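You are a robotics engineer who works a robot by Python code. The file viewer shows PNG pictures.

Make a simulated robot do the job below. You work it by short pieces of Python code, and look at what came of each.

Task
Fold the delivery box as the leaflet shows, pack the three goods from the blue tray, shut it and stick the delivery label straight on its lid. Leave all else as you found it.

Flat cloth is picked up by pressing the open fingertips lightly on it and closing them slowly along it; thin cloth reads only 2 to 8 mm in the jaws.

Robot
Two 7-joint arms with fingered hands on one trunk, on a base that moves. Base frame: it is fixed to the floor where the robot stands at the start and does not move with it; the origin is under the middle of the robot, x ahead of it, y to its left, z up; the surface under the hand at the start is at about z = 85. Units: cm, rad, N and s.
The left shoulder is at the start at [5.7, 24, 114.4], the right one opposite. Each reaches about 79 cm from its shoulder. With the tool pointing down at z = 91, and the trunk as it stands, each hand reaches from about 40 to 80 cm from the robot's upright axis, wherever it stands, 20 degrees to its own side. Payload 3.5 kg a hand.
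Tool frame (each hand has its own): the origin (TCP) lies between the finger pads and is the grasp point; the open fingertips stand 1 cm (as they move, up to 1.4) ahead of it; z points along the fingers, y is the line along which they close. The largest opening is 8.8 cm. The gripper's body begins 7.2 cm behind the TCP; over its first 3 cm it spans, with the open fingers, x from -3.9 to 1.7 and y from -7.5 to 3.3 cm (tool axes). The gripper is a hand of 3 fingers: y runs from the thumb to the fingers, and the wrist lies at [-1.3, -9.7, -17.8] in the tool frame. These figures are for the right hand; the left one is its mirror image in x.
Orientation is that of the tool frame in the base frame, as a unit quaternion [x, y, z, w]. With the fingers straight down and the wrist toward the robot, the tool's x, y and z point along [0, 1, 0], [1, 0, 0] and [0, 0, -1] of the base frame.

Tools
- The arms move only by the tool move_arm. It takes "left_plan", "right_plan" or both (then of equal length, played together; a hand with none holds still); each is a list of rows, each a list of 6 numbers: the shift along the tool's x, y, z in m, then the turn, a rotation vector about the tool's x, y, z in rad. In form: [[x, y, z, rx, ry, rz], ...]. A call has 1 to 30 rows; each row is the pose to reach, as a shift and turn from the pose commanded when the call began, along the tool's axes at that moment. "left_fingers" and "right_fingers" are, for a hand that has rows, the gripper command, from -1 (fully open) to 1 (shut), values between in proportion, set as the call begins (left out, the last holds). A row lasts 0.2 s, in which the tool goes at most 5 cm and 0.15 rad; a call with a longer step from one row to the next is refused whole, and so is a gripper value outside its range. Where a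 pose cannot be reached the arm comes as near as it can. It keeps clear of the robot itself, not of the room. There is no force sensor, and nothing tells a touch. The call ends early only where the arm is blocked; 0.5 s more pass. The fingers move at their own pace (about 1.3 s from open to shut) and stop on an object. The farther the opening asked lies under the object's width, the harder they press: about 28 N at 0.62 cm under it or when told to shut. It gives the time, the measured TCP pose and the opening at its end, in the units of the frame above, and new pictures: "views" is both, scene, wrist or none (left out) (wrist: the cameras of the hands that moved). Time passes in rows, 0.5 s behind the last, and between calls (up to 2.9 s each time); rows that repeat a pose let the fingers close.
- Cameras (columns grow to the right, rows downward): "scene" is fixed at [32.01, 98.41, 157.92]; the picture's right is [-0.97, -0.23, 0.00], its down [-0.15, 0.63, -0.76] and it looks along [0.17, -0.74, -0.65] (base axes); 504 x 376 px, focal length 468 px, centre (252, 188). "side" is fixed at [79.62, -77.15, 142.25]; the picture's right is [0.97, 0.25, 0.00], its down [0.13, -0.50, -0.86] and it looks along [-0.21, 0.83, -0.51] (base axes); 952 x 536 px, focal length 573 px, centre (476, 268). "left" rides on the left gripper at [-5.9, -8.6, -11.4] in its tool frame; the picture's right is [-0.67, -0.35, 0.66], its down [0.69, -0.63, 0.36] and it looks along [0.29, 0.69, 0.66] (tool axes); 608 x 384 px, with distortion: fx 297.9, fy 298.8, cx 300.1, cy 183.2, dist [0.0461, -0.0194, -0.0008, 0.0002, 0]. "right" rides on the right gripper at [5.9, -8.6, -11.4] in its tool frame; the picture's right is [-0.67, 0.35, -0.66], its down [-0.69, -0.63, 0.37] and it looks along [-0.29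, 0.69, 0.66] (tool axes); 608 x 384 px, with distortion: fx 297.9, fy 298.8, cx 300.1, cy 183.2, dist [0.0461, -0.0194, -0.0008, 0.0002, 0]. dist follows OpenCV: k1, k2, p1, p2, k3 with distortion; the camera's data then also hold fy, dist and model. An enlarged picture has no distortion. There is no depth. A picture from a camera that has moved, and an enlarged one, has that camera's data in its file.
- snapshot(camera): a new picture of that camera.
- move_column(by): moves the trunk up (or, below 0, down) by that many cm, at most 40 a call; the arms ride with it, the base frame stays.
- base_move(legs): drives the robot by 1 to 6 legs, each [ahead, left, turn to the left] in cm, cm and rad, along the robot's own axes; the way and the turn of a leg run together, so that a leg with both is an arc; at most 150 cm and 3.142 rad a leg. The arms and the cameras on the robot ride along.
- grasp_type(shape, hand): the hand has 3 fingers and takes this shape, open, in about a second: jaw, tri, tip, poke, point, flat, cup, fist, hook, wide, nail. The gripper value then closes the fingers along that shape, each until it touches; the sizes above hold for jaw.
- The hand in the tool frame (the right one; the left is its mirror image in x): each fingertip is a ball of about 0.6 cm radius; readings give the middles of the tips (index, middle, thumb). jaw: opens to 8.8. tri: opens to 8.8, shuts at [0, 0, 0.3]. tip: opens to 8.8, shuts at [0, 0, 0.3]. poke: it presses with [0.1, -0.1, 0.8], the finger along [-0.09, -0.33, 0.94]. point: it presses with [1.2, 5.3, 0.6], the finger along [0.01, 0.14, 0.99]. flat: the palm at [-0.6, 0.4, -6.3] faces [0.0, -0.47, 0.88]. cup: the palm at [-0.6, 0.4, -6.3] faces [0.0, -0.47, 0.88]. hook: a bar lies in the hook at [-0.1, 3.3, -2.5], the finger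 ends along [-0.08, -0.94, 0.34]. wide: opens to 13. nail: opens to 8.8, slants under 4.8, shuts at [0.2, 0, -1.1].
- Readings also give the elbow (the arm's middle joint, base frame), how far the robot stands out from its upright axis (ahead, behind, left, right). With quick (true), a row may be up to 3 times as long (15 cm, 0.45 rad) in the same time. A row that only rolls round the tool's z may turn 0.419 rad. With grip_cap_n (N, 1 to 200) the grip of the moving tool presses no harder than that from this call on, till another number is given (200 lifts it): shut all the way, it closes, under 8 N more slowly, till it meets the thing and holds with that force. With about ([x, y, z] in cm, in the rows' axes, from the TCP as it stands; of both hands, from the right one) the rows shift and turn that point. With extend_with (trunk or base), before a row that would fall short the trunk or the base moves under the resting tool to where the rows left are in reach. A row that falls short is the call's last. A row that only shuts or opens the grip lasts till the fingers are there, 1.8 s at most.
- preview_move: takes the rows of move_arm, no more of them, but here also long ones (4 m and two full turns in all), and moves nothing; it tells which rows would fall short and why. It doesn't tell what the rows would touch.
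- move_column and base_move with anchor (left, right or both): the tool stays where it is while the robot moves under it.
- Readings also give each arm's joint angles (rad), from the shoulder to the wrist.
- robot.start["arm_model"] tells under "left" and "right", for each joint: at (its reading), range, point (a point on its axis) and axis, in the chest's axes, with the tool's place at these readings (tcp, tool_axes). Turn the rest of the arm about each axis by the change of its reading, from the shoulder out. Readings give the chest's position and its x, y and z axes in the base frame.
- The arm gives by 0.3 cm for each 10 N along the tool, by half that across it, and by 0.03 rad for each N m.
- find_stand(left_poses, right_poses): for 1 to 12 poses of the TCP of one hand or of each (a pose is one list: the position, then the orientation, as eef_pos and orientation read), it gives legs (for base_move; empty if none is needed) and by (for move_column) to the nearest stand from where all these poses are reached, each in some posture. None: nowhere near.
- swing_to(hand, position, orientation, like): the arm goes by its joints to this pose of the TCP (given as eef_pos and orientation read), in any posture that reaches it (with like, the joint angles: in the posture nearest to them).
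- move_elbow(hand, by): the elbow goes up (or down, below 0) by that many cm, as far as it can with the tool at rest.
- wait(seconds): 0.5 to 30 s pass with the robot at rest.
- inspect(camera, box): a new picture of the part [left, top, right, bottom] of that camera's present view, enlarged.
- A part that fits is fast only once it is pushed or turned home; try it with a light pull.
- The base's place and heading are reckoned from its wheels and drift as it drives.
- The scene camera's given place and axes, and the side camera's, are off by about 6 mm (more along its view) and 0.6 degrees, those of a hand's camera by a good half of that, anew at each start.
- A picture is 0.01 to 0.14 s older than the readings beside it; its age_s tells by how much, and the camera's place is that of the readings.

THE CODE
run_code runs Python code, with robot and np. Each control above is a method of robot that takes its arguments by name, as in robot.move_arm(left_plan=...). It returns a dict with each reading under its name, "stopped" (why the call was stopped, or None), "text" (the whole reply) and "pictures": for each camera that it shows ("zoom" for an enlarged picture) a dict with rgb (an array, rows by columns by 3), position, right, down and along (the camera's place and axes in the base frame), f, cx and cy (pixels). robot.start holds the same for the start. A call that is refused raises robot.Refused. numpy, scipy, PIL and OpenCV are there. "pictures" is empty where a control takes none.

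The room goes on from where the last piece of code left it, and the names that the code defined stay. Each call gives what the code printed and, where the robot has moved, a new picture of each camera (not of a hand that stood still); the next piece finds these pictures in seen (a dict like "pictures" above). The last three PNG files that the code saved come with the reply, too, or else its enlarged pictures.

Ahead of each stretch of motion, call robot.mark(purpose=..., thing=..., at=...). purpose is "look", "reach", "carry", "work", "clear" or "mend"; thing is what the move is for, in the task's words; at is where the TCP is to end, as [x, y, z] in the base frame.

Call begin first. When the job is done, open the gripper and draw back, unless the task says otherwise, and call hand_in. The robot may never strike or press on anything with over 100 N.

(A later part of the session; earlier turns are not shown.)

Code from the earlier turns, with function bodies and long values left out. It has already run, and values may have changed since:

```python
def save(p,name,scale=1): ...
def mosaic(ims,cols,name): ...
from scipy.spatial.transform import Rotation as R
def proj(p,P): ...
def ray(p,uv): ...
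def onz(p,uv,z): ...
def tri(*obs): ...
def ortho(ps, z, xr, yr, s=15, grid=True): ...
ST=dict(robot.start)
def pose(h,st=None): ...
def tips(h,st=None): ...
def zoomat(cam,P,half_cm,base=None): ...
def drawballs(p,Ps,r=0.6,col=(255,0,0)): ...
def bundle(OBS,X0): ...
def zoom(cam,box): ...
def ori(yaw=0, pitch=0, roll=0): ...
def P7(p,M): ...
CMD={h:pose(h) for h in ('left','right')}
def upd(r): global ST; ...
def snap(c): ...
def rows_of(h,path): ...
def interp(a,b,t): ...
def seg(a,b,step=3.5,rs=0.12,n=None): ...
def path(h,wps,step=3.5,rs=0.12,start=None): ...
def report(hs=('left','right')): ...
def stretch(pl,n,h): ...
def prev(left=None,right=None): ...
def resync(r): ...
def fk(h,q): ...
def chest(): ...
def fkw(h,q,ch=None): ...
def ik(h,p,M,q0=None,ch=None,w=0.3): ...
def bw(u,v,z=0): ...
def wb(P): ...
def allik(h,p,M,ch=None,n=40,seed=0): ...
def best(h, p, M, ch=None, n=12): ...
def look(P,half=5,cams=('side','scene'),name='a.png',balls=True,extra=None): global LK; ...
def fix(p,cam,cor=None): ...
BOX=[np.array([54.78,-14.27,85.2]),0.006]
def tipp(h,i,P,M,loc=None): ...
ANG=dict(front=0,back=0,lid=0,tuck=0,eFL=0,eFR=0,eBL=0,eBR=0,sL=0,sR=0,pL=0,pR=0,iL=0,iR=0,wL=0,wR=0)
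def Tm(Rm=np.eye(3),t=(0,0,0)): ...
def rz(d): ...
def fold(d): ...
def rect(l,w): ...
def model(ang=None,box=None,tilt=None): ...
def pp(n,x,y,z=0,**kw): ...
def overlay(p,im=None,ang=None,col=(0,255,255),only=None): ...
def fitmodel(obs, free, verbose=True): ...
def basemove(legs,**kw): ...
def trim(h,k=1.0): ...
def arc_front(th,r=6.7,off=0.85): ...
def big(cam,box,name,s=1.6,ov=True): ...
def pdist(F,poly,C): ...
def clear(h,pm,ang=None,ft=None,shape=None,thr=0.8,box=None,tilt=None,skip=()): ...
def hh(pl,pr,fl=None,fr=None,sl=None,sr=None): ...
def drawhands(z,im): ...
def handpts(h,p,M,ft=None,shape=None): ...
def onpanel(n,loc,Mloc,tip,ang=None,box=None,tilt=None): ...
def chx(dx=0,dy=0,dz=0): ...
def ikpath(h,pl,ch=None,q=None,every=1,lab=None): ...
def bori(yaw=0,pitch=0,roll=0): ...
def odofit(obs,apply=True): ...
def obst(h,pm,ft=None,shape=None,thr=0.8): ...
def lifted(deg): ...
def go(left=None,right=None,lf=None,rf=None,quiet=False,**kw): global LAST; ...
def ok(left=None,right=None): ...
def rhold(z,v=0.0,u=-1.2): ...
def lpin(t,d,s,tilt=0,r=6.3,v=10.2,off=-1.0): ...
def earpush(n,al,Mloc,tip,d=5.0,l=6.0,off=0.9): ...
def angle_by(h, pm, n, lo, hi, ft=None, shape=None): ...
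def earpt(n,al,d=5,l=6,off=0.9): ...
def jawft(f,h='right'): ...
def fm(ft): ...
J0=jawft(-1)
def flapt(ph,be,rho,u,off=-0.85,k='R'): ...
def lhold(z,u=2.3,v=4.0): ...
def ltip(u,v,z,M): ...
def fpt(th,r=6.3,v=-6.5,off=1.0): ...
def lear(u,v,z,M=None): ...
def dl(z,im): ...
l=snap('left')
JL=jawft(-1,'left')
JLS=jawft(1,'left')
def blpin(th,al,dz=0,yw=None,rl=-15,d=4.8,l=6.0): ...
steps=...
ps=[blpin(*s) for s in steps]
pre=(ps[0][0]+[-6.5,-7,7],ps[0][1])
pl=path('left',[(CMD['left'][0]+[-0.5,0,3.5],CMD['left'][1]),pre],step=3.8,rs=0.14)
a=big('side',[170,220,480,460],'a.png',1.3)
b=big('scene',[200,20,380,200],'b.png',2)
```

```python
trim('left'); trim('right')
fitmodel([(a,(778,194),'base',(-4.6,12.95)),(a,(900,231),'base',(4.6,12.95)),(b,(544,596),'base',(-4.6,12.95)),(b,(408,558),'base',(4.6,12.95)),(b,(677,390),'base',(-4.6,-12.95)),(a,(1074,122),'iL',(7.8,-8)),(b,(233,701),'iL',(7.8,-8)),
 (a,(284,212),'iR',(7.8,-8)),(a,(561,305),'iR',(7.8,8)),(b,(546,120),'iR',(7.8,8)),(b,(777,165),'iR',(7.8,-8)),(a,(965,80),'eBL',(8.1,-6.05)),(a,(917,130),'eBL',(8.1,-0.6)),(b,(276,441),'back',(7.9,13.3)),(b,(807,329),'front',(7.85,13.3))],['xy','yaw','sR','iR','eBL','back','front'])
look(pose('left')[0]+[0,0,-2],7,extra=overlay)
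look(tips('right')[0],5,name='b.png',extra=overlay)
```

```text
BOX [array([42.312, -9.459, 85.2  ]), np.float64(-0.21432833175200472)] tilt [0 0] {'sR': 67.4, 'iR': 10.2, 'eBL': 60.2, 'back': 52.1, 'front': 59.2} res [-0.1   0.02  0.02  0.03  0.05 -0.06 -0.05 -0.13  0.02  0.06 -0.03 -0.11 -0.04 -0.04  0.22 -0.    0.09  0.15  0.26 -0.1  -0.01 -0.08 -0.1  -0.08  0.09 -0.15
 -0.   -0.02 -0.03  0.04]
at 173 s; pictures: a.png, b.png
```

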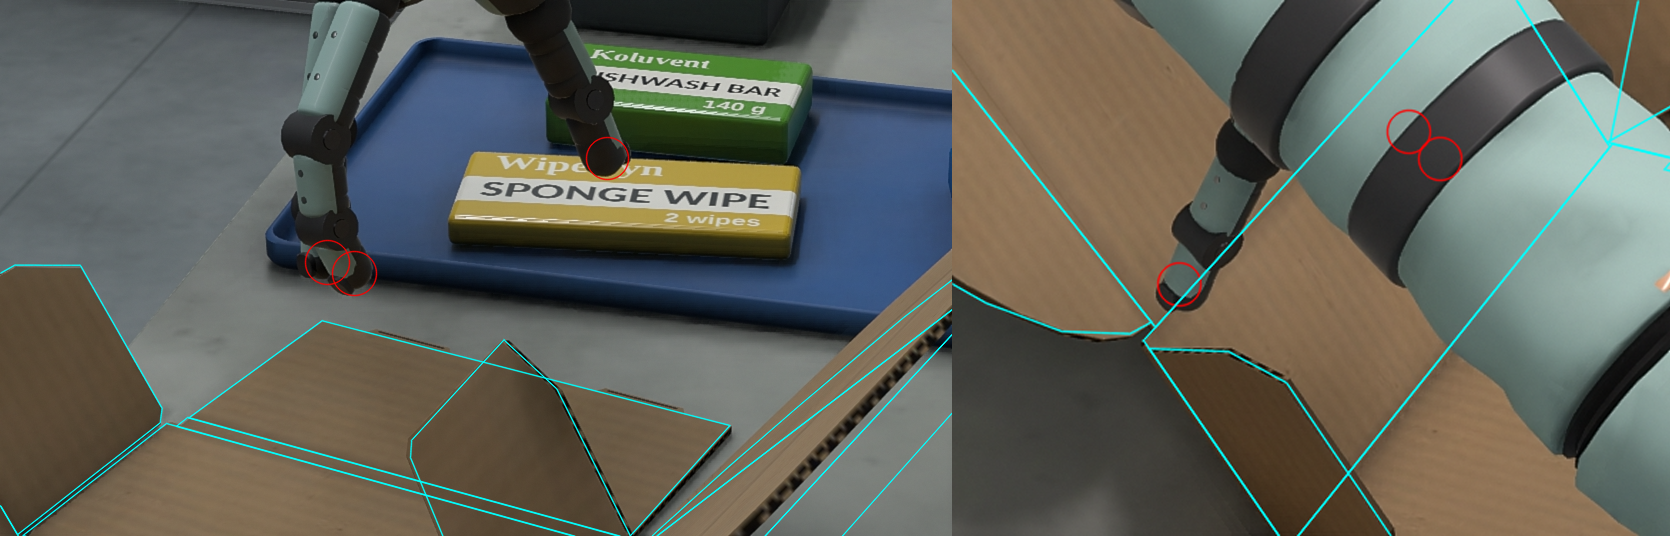

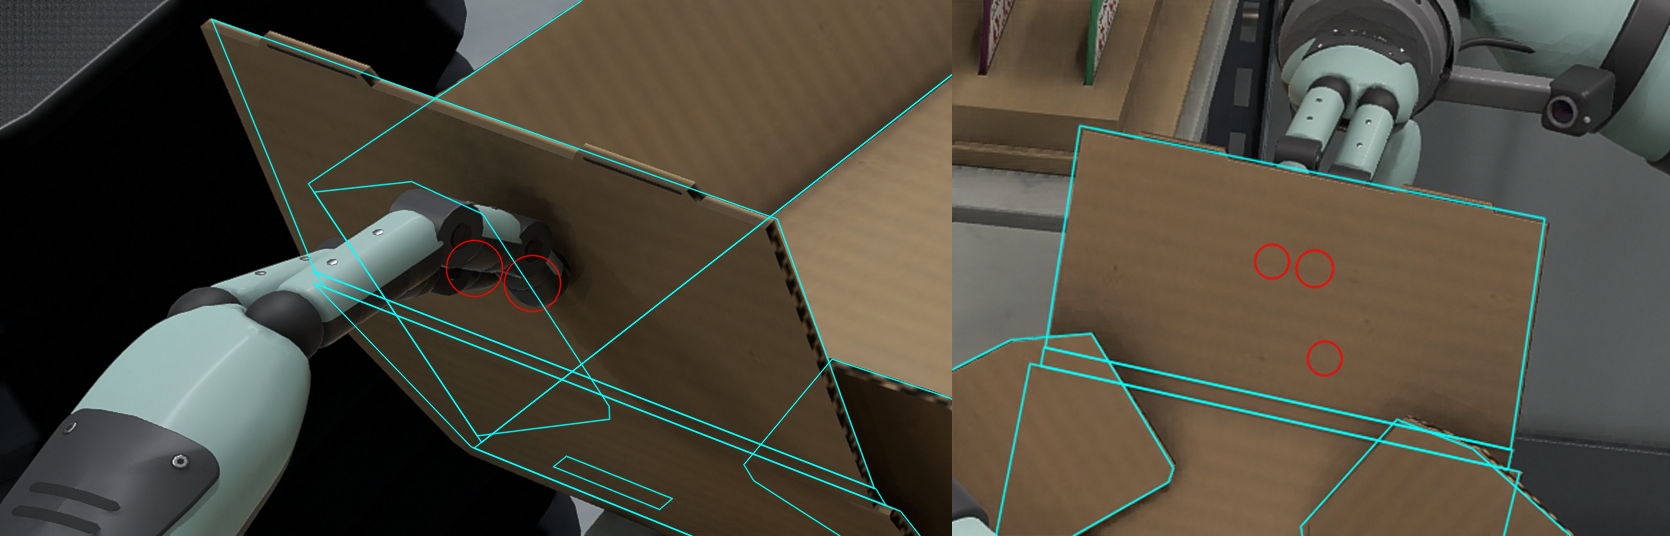

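```python
steps=[(52.3,60,0,-110,-14),(54,63,-0.2,-108,-15),(62,74,-0.35,-101,-18),(72,84,-0.4,-95,-21),(82,90,-0.4,-90,-24),(91,90,-0.45,-90,-26)]
ps=[blpin(*s) for s in steps]
p=seg(CMD['left'],ps[0],n=3)+[ps[0]]
if ok(left=p+ps[1:]):
    robot.mark(purpose='reach',thing='back-left ear of the box',at=[float(x) for x in ps[0][0]])
    go(left=p,lf=1)
    if ST['left_width']<0.6:
        robot.mark(purpose='work',thing='back wall of the box (stand it up by its ear)',at=[float(x) for x in ps[-1][0]])
        go(left=path('left',ps[1:],step=1.2))
        ANG.update(back=90,eBL=90,eBR=90,lid=0)
a=big('side',[170,180,480,460],'a.png',1.3)
b=big('scene',[200,0,380,200],'b.png',2)
```

```text
every row is in reach
left fingertips at the last pose, as now bent (base frame): [[45.9, -1.6, 89.8], [47.2, -2.0, 90.3], [48.9, 8.0, 89.2]]
NOTE ["left joints allow a turn about the tool's z of: [2.967, -3.316]"]
left at [52.94  4.72 92.32] err [-0.16 -0.29 -0.06] rot [ 0.003 -0.003  0.002] w 3.09 q [1.108, 0.51, -0.379, 1.138, 2.227, -2.161, -0.862] elb [29.83, 24.36, 102.88]
   tips [[51.7, 3.52, 91.95], [52.6, 2.36, 92.21], [54.16, 6.54, 92.07]]
at 178 s; pictures: scene, left, side, a.png, b.png
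```

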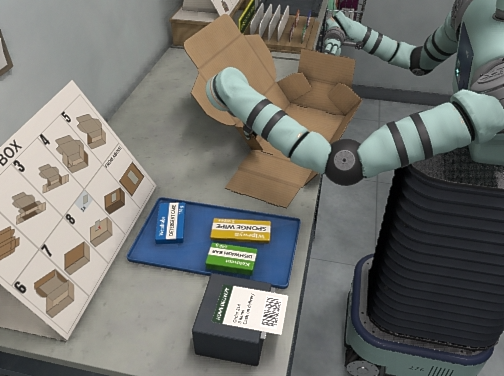

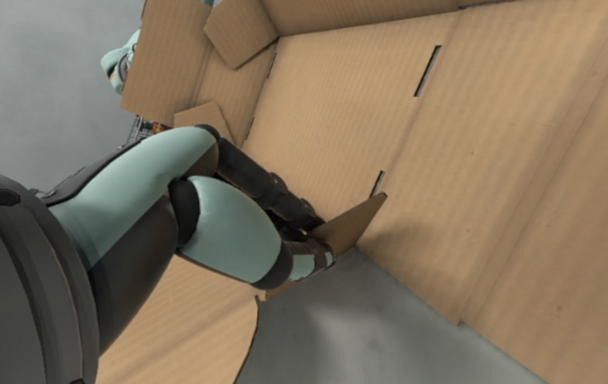

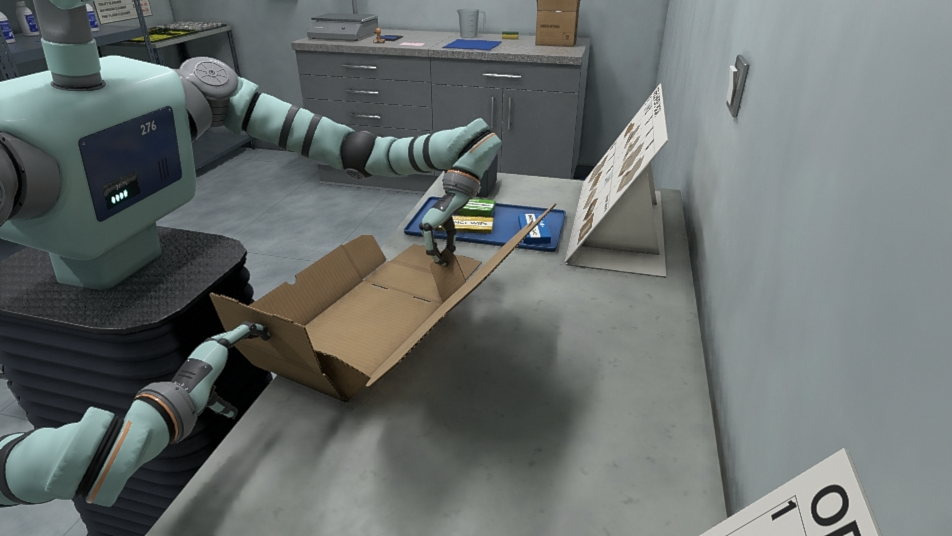

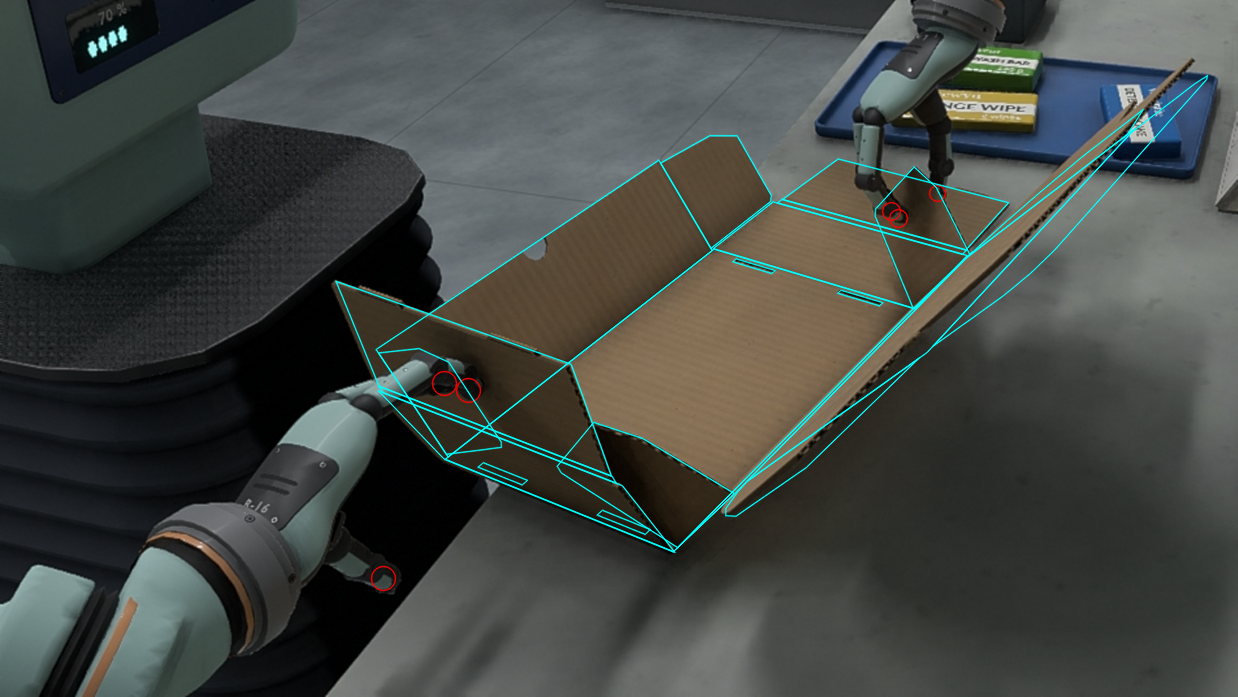

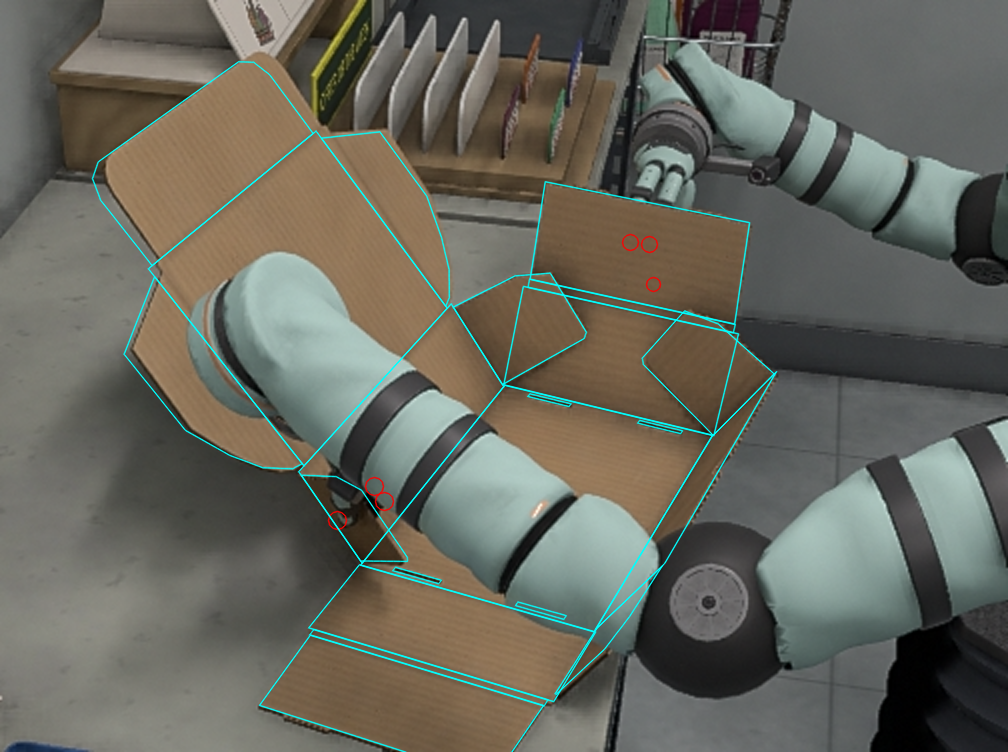

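```python
l=snap('left'); report(['left'])
if ST['left_width']<0.6:
    robot.mark(purpose='work',thing='back wall of the box (stand it up by its ear)',at=[float(x) for x in ps[-1][0]])
    go(left=path('left',ps[1:],step=1.2))
    ANG.update(back=90,eBL=90,eBR=90,lid=0)
a=big('side',[170,180,480,460],'a.png',1.3)
b=big('scene',[200,0,380,200],'b.png',2)
```

```text
left at [52.94  4.72 92.32] err [-0.16 -0.29 -0.06] rot [ 0.003 -0.003  0.002] w 3.09 q [1.108, 0.51, -0.379, 1.138, 2.227, -2.161, -0.862] elb [29.83, 24.36, 102.88]
   tips [[51.7, 3.52, 91.95], [52.6, 2.36, 92.21], [54.16, 6.54, 92.07]]
at 181 s; pictures: a.png, b.png
```

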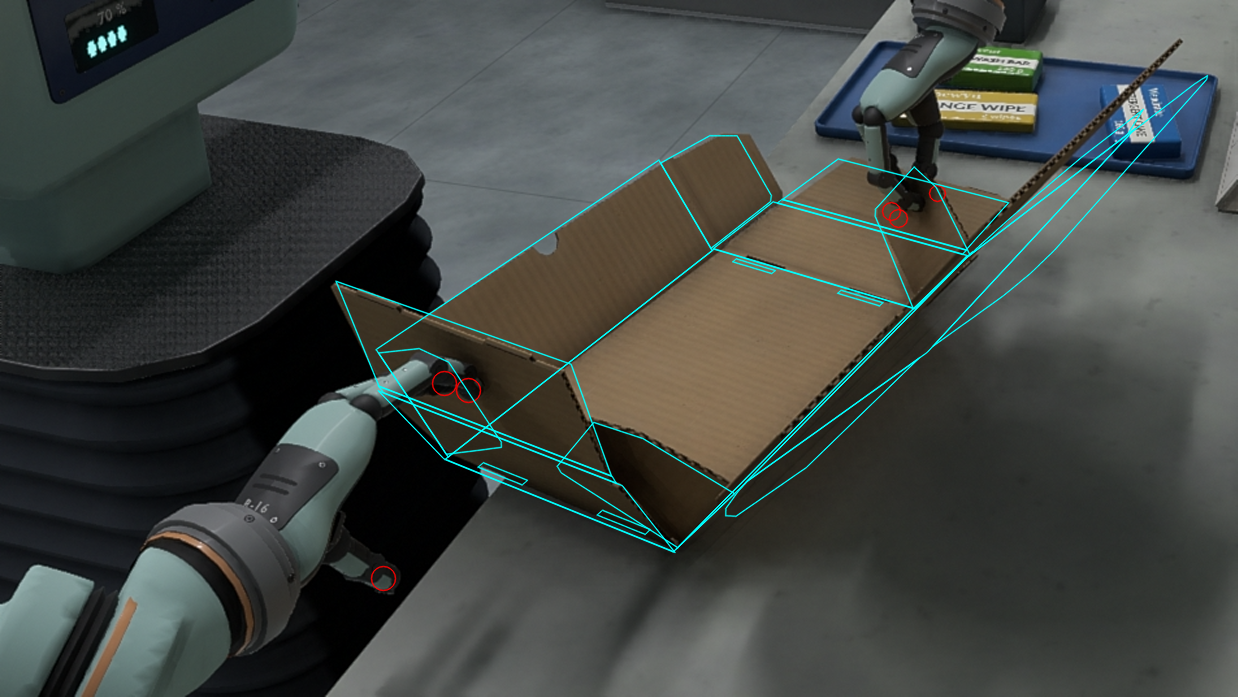

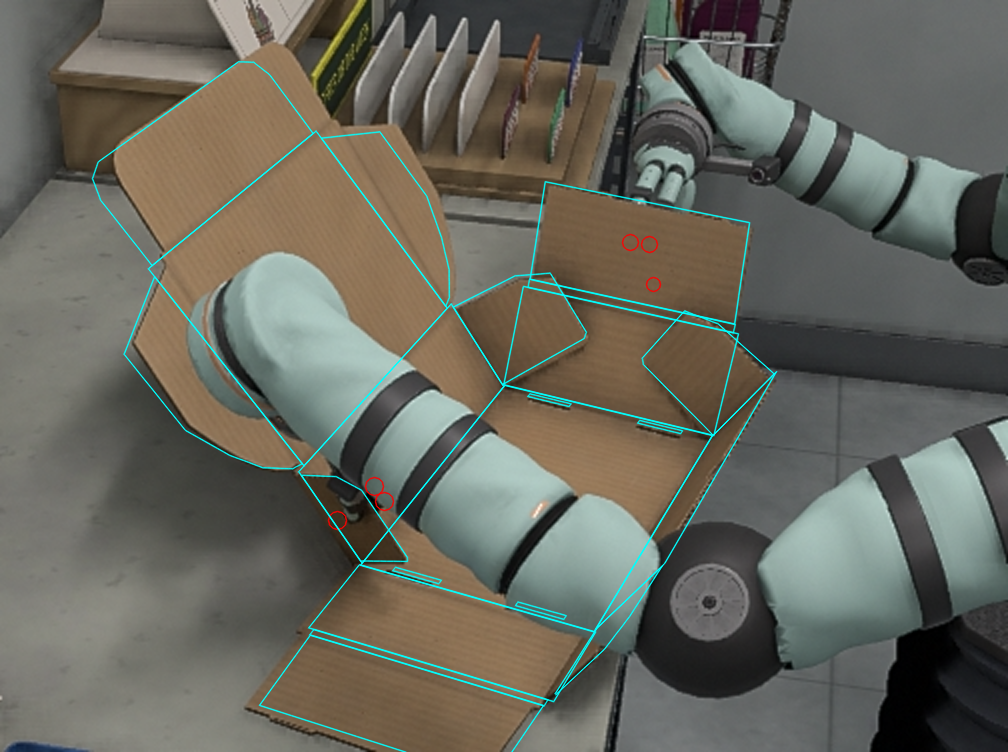

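```python
fitmodel([(a,(765,262),'base',(-4.6,12.95)),(a,(872,296),'base',(4.6,12.95)),(b,(247,708),'iL',(7.8,-8)),(b,(549,403),'base',(4.6,-12.95)),(b,(660,430),'base',(-4.6,-12.95)),(a,(331,284),'iR',(7.8,-8)),(a,(563,367),'iR',(7.8,8)),(b,(454,304),'back',(7.9,-13.3)),(b,(776,378),'front',(7.85,13.3))],['xy','yaw','sR','back','front'])
print(np.round(blpin(ANG['back'],62,0,-110,-14)[0]-pose('left')[0],2))
steps=[(55,64,-0.2,-107,-15),(62,74,-0.35,-101,-18),(72,84,-0.4,-95,-21),(82,90,-0.4,-90,-24),(91,90,-0.45,-90,-26)]
ps=[blpin(*s) for s in steps]
robot.mark(purpose='work',thing='back wall of the box (stand it up by its ear)',at=[float(x) for x in ps[-1][0]])
go(left=path('left',ps,step=1.2))
ANG.update(back=90,eBL=90,eBR=90,lid=0)
a=big('side',[170,180,480,460],'a.png',1.3)
b=big('scene',[200,0,380,200],'b.png',2)
```

```text
BOX [array([42.565, -8.872, 85.2  ]), np.float64(-0.23559766235207494)] tilt [0 0] {'sR': 64.5, 'back': 54.3, 'front': 58.8} res [-0.07  0.06 -0.23 -0.02 -0.08 -0.11 -0.01  0.06 -0.07  0.15  0.14 -0.02 -0.    0.16  0.03  0.07 -0.02  0.02]
[0.36 0.54 0.08]
NOTE ["left joints allow a turn about the tool's z of: [3.491, -1.571]"]
left at [48.1   3.61 89.7 ] err [ 0.01 -0.02  0.03] rot [ 0.002 -0.003 -0.003] w 0.01 q [0.684, 0.48, -0.199, 1.726, 1.815, -1.784, -0.787] elb [21.25, 27.24, 92.98]
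   tips [[47.76, 3.47, 89.26], [48.75, 2.91, 89.88], [48.27, 4.1, 89.56]]
at 185 s; pictures: scene, left, side, a.png, b.png
```

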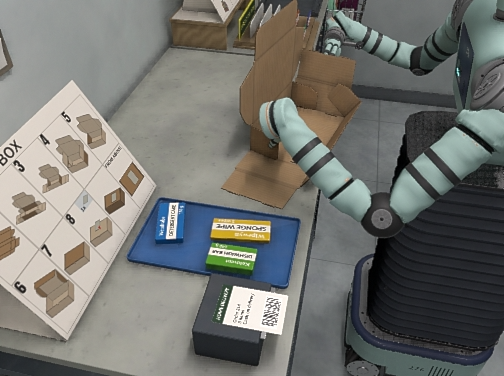

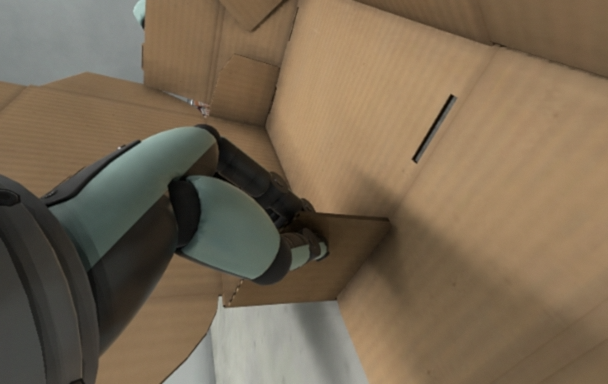

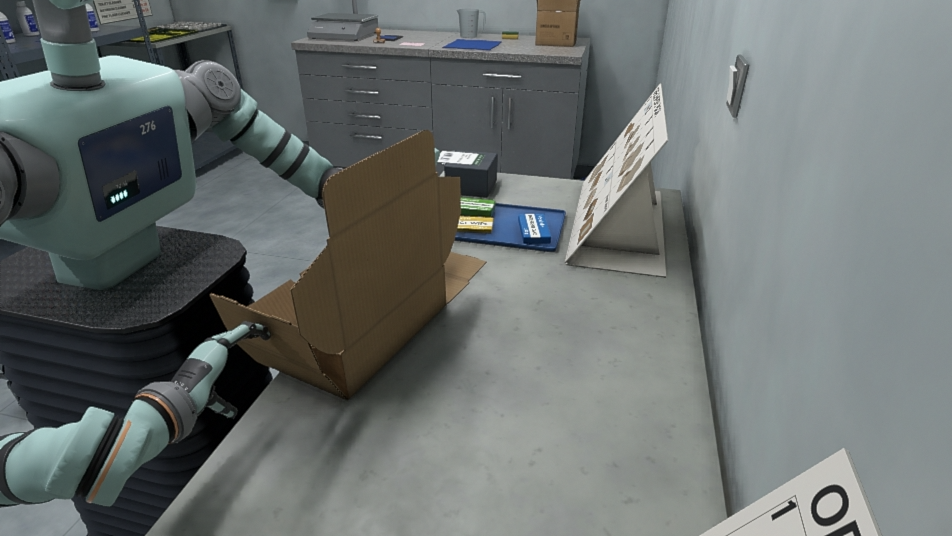

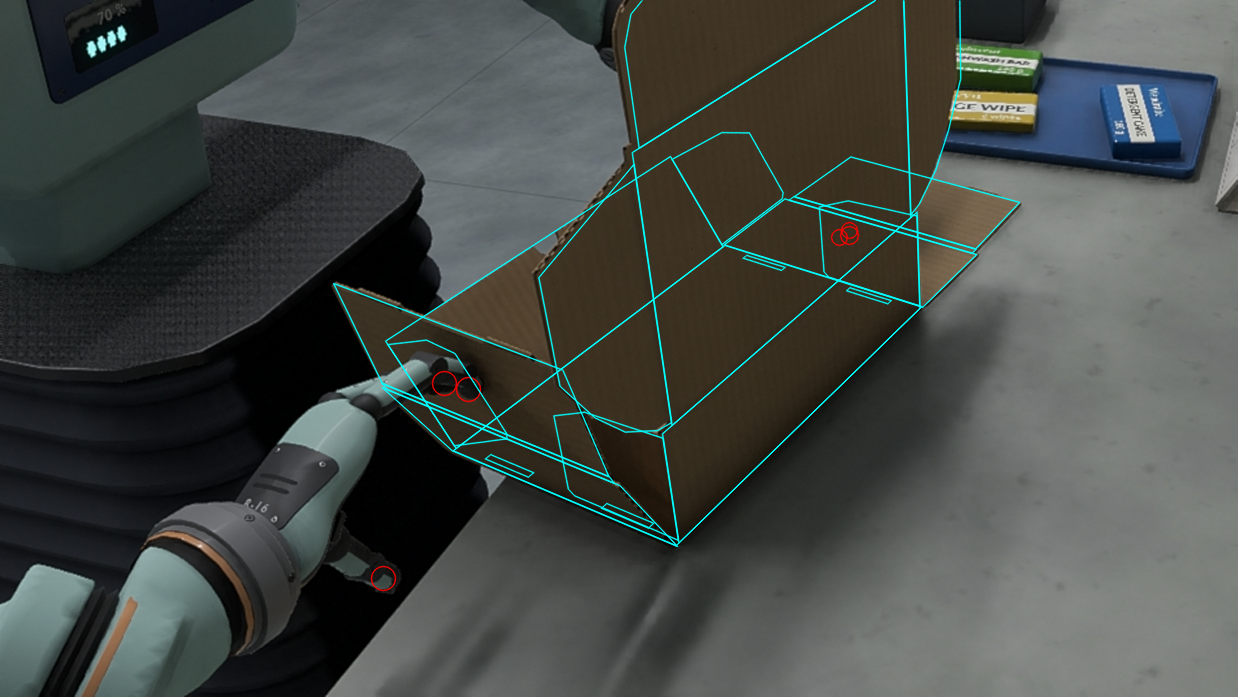

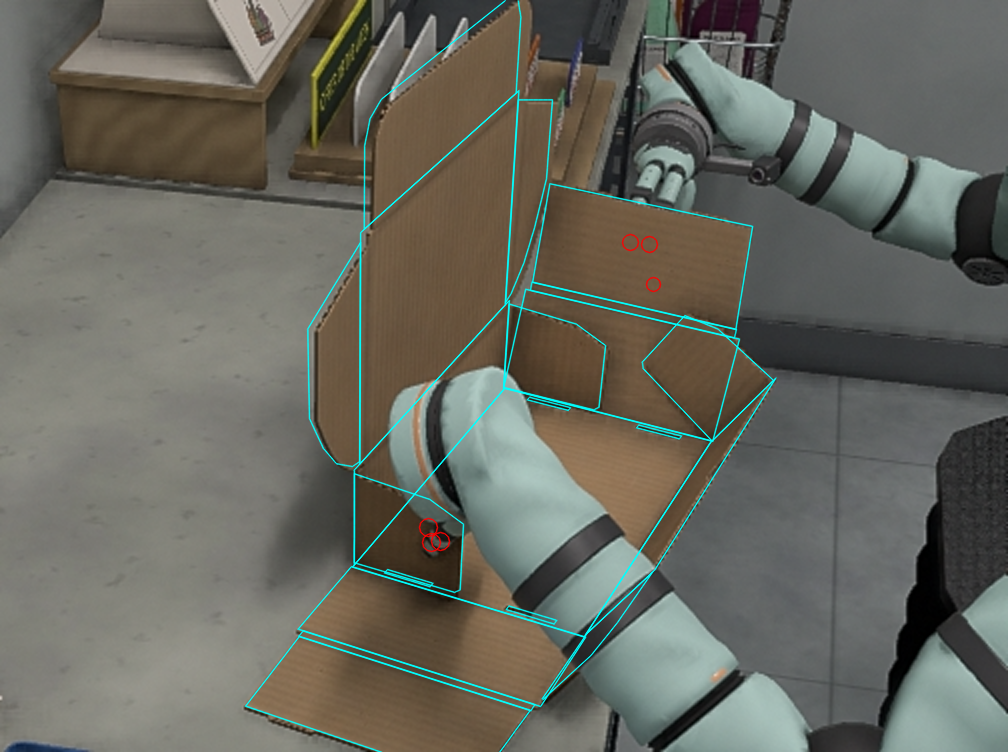

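```python
look(pp('iR',5,8.2),8,extra=overlay,balls=False)
r=snap('right'); z=zoom('right',[300,120,600,384]); save(overlay(z,z['rgb'].copy()),'b.png',1.5)
l=snap('left'); z=zoom('left',[100,0,330,150]); save(overlay(z,z['rgb'].copy()),'c.png',1.8)
```

```text
at 190 s; pictures: a.png, b.png, c.png
```

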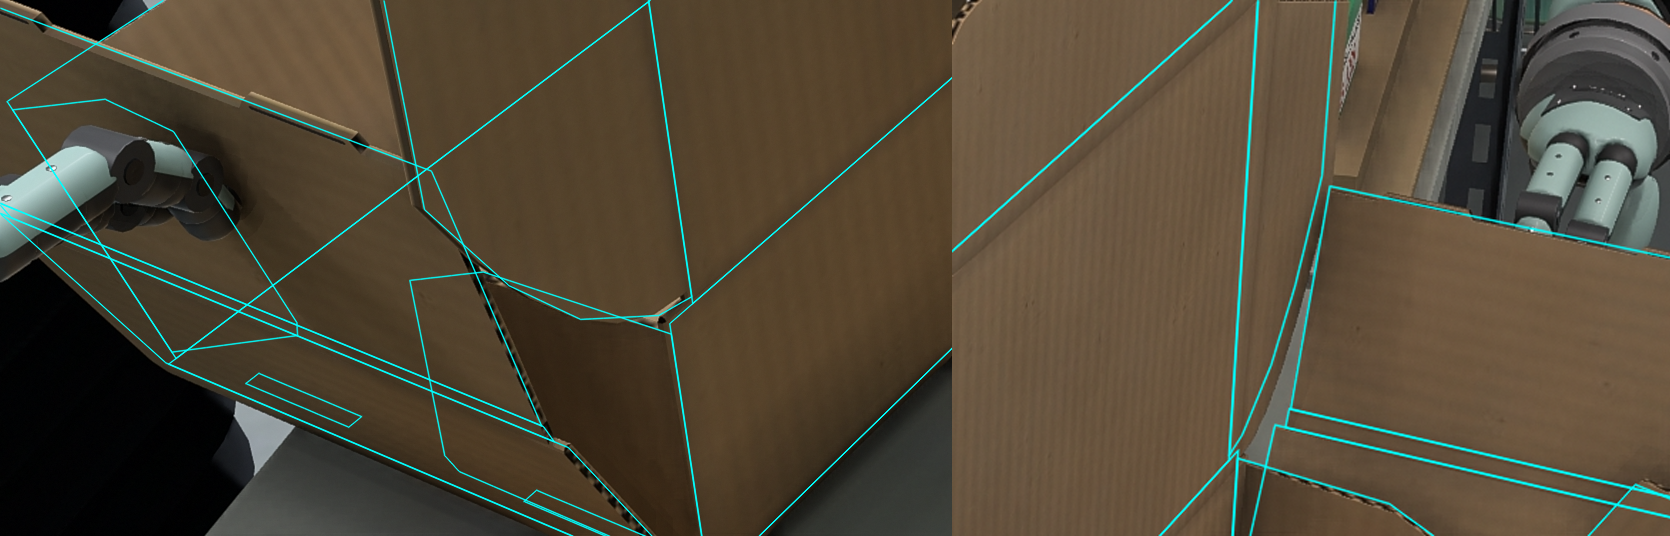

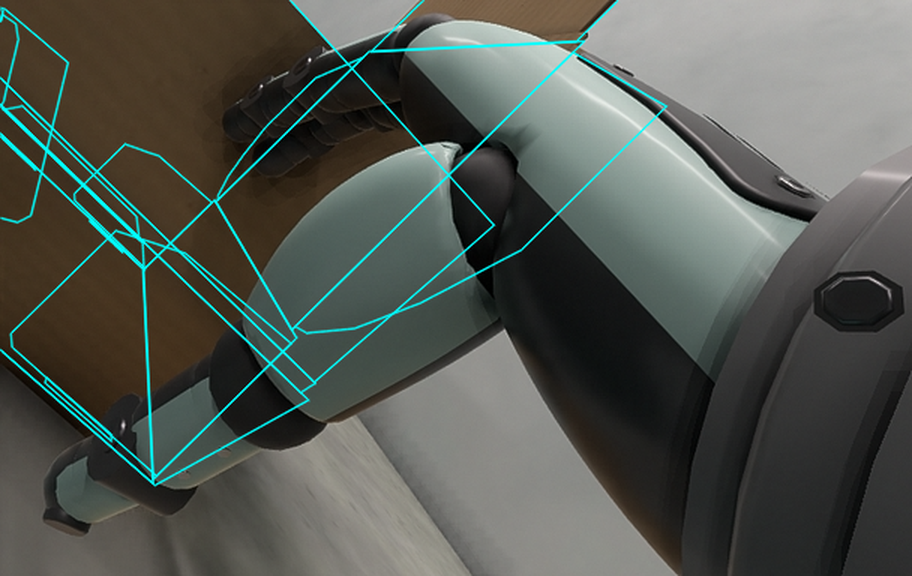

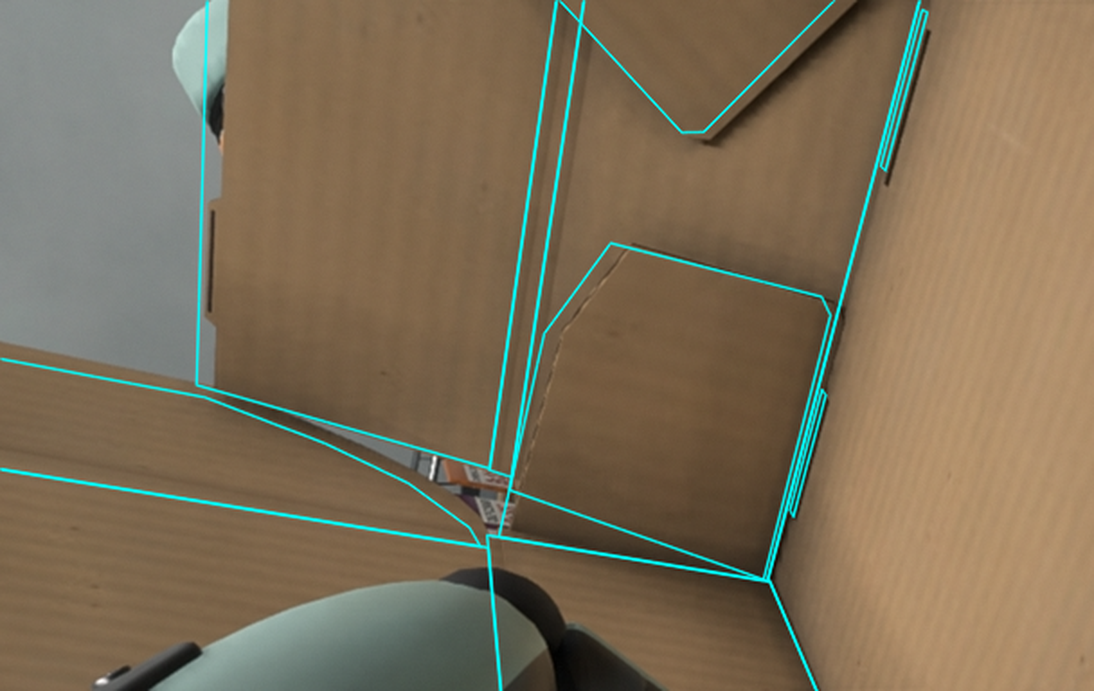

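```python
ANG.update(back=87,lid=1)
pl=[blpin(87,90,-0.42,-90,-24.5)]
pfl=[]
for ph,be,rho,u,yw,pt in [(75,17,5.2,0.7,94,47),(86,22,6.0,0.6,91,50),(90,31,6.3,0.5,90,52),(90,44,6.3,0.5,90,52),(90,56,6.1,0.5,90,51),(90,66,5.9,0.5,90,50)]:
    pfl.append(tipp('right',0,flapt(ph,be,rho,u,-0.9),bori(yw,pt),fm(J0)))
    print(np.round(wb(pfl[-1][0]+pfl[-1][1]@J0[2]),1),clear('right',pfl[-1],ang=dict(sR=ph,pR=be/2,iR=be/2,eFR=95),ft=J0,thr=1.2,skip=('iR',)))
p=[CMD['right']]+path('right',pfl,step=1.6)
if ok(left=pl,right=p):
    robot.mark(purpose='work',thing='right inner side panel of the box',at=[float(x) for x in p[-1][0]])
    go(left=pl,right=p)
ANG.update(sR=90,pR=32,iR=32,eFR=105)
a=big('side',[170,180,480,460],'a.png',1.3)
b=big('scene',[240,30,380,150],'b.png',2)
l=snap('left'); z=zoom('left',[100,0,400,190]); save(overlay(z,z['rgb'].copy()),'c.png',1.8)
```

```text
[  1.  -23.2   6.4] 
[  0.5 -19.5   7. ] 
[  0.3 -17.1   6.7] 
[  0.3 -15.8   5.9] 
[  0.3 -15.    5. ] tip2-eBR 1.0, th-sR 1.2, tip2-sR 0.6
[  0.3 -14.6   4.2] th-eBR 1.1, tip2-eBR 0.6, th-sR 0.8, tip2-sR 0.2
every row is in reach
left fingertips at the last pose, as now bent (base frame): [[47.9, 3.3, 89.7], [49.1, 2.9, 90.4], [48.5, 4.1, 90.0]]
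right fingertips at the last pose, as now bent (base frame): [[40.4, -16.8, 96.9], [41.8, -17.1, 96.9], [39.4, -23.2, 89.3]]
NOTE ["left joints allow a turn about the tool's z of: [3.491, -1.571]", "right joints allow a turn about the tool's z of: [2.269, -3.665]"]
left at [48.43  3.44 90.32] err [-0.   -0.11  0.21] rot [ 0.004 -0.004 -0.004] w 0.01 q [0.716, 0.487, -0.211, 1.696, 1.84, -1.798, -0.763] elb [21.5, 27.39, 93.96]
   tips [[47.96, 3.29, 89.85], [49.11, 2.97, 90.52], [48.51, 4.13, 89.99]]
right at [ 40.13 -20.09  93.3 ] err [-0.05  0.08  0.07] rot [ 0.001 -0.001 -0.004] w 8.1 q [0.291, 0.358, 0.087, 1.883, 2.185, -1.517, -0.628] elb [9.76, -41.87, 87.11]
   tips [[40.5, -16.68, 97.05], [41.85, -16.81, 97.27], [39.38, -23.12, 89.35]]
at 195 s; pictures: scene, right, left, side, a.png, b.png, c.png
```

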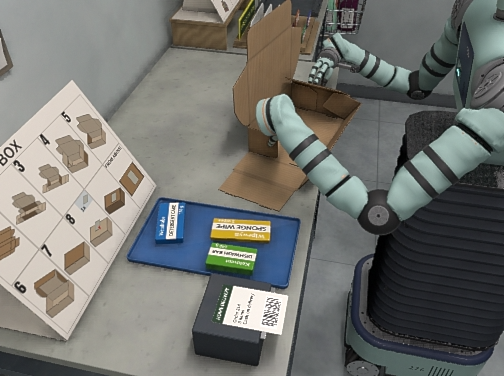

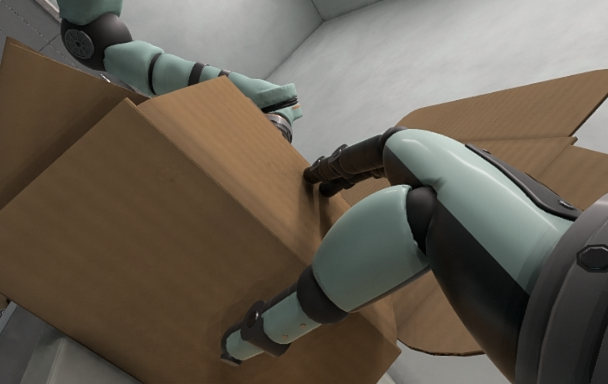

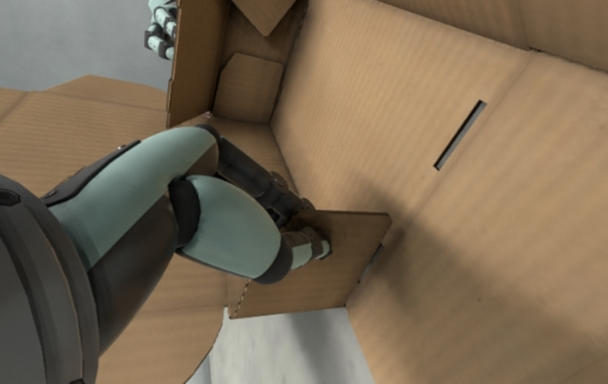

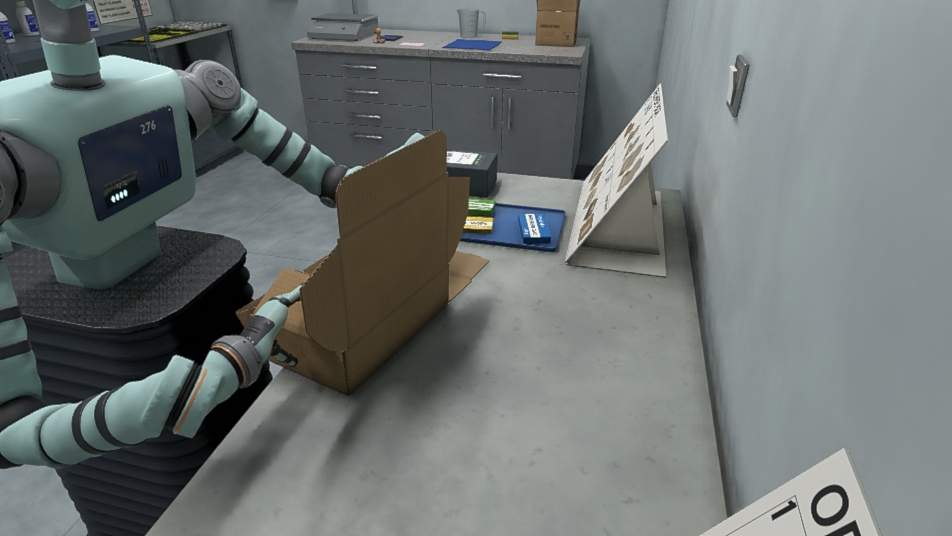

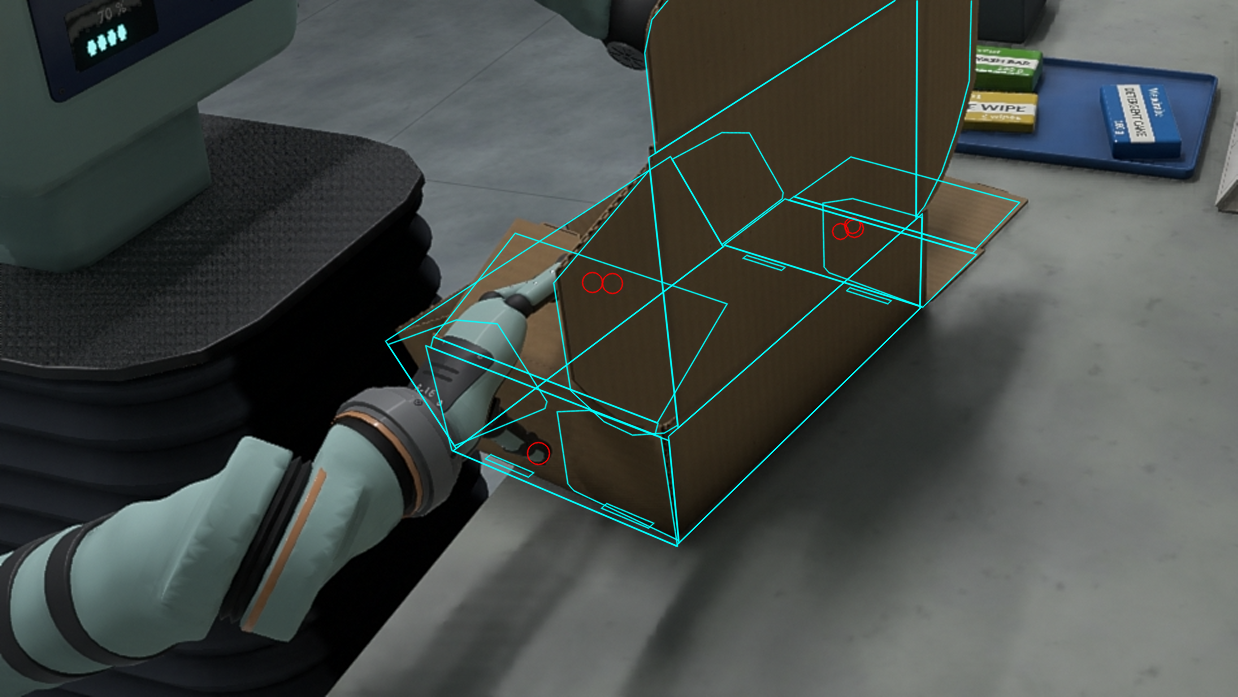

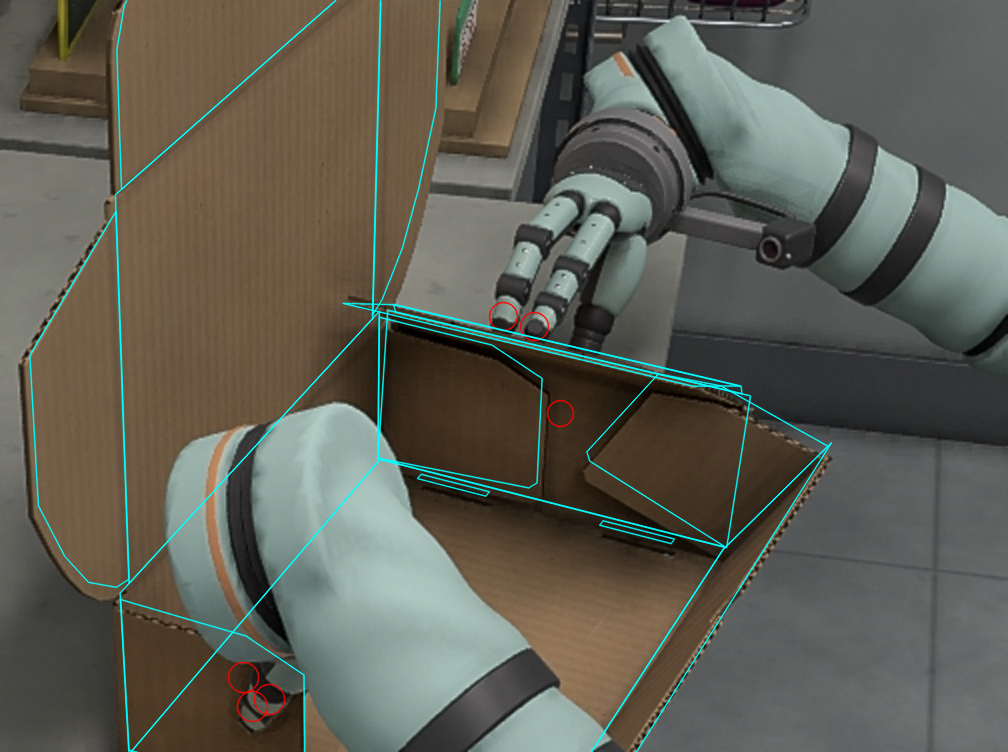

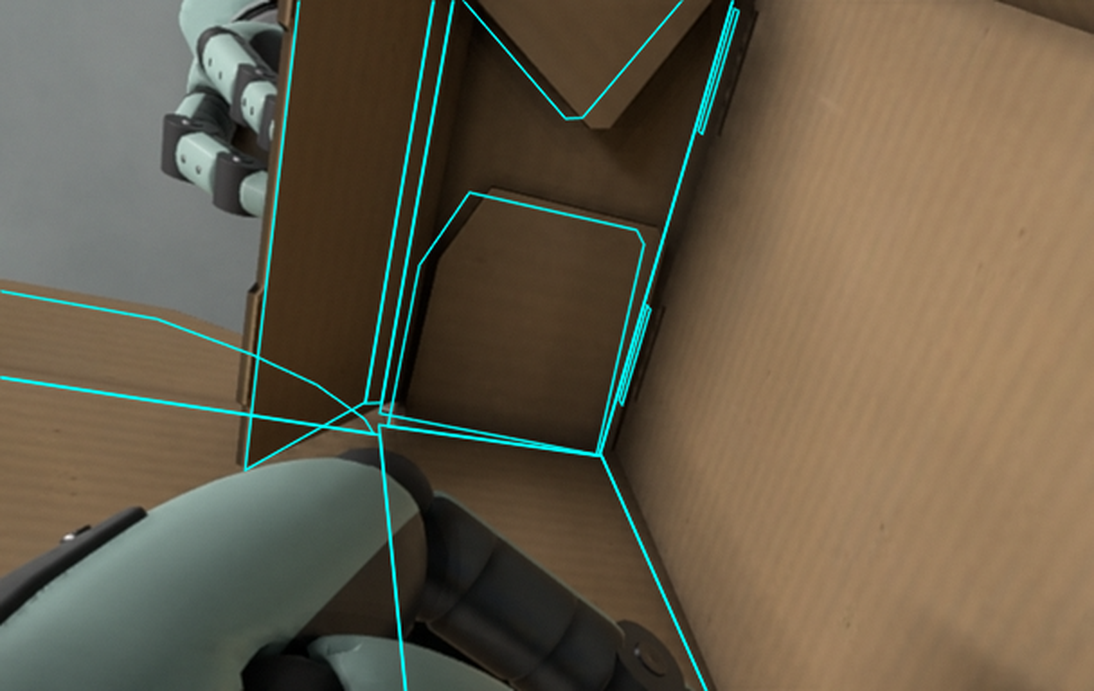

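```python
lz=z
fitmodel([(b,(457,497),'base',(4.6,-12.95)),(b,(639,546),'base',(-4.6,-12.95)),(a,(1028,200),'iL',(7.8,-8)),(a,(682,536),'base',(8.9,-13.8,-0.25)),(a,(516,219),'iR',(7.8,-8)),(b,(350,297),'iR',(7.8,8)),(b,(831,456),'front',(7.85,13.3)),(b,(584,473),'eFR',(8.1,-0.6)),(b,(652,394),'eFR',(8.1,-6.05)),(b,(548,394),'eBR',(8.1,6.05)),(b,(114,603),'back',(7.9,13.3))],['xy','yaw','iR','eFR','back','front'])
F,_=model(); T=tips('right'); print([np.round(np.linalg.inv(F['iR'])@np.append(t,1),2)[:3] for t in T], [np.round(wb(t),2) for t in T])
print(np.round(wb(pp('eFR',8.1,-6.05)),2),np.round(wb(pp('eFR',5.6,-7.25)),2))
r=snap('right'); save(overlay(r,r['rgb'].copy()),'c.png',2)
b=big('scene',[290,60,370,125],'b.png',2)
```

```text
BOX [array([42.522, -7.804, 85.2  ]), np.float64(-0.2543492061078787)] tilt [0 0] {'iR': 26.5, 'eFR': 107.5, 'back': 87.9, 'front': 60.7} res [-0.03  0.01  0.04  0.02 -0.03 -0.13 -0.15  0.26  0.13 -0.16 -0.09 -0.01 -0.02 -0.05  0.02  0.02  0.04 -0.01 -0.03 -0.    0.01  0.07]
[array([ 5.28,  0.27, -0.75]), array([ 5.57,  1.62, -0.83]), array([-4.3 ,  0.82,  2.41])] [array([ 0.27, -9.1 , 11.85]), array([ 1.62, -8.89, 12.07]), array([  0.82, -15.61,   4.15])]
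[ -4.87 -10.86   9.06] [ -7.54 -11.62   8.94]
at 195 s; pictures: c.png, b.png
```

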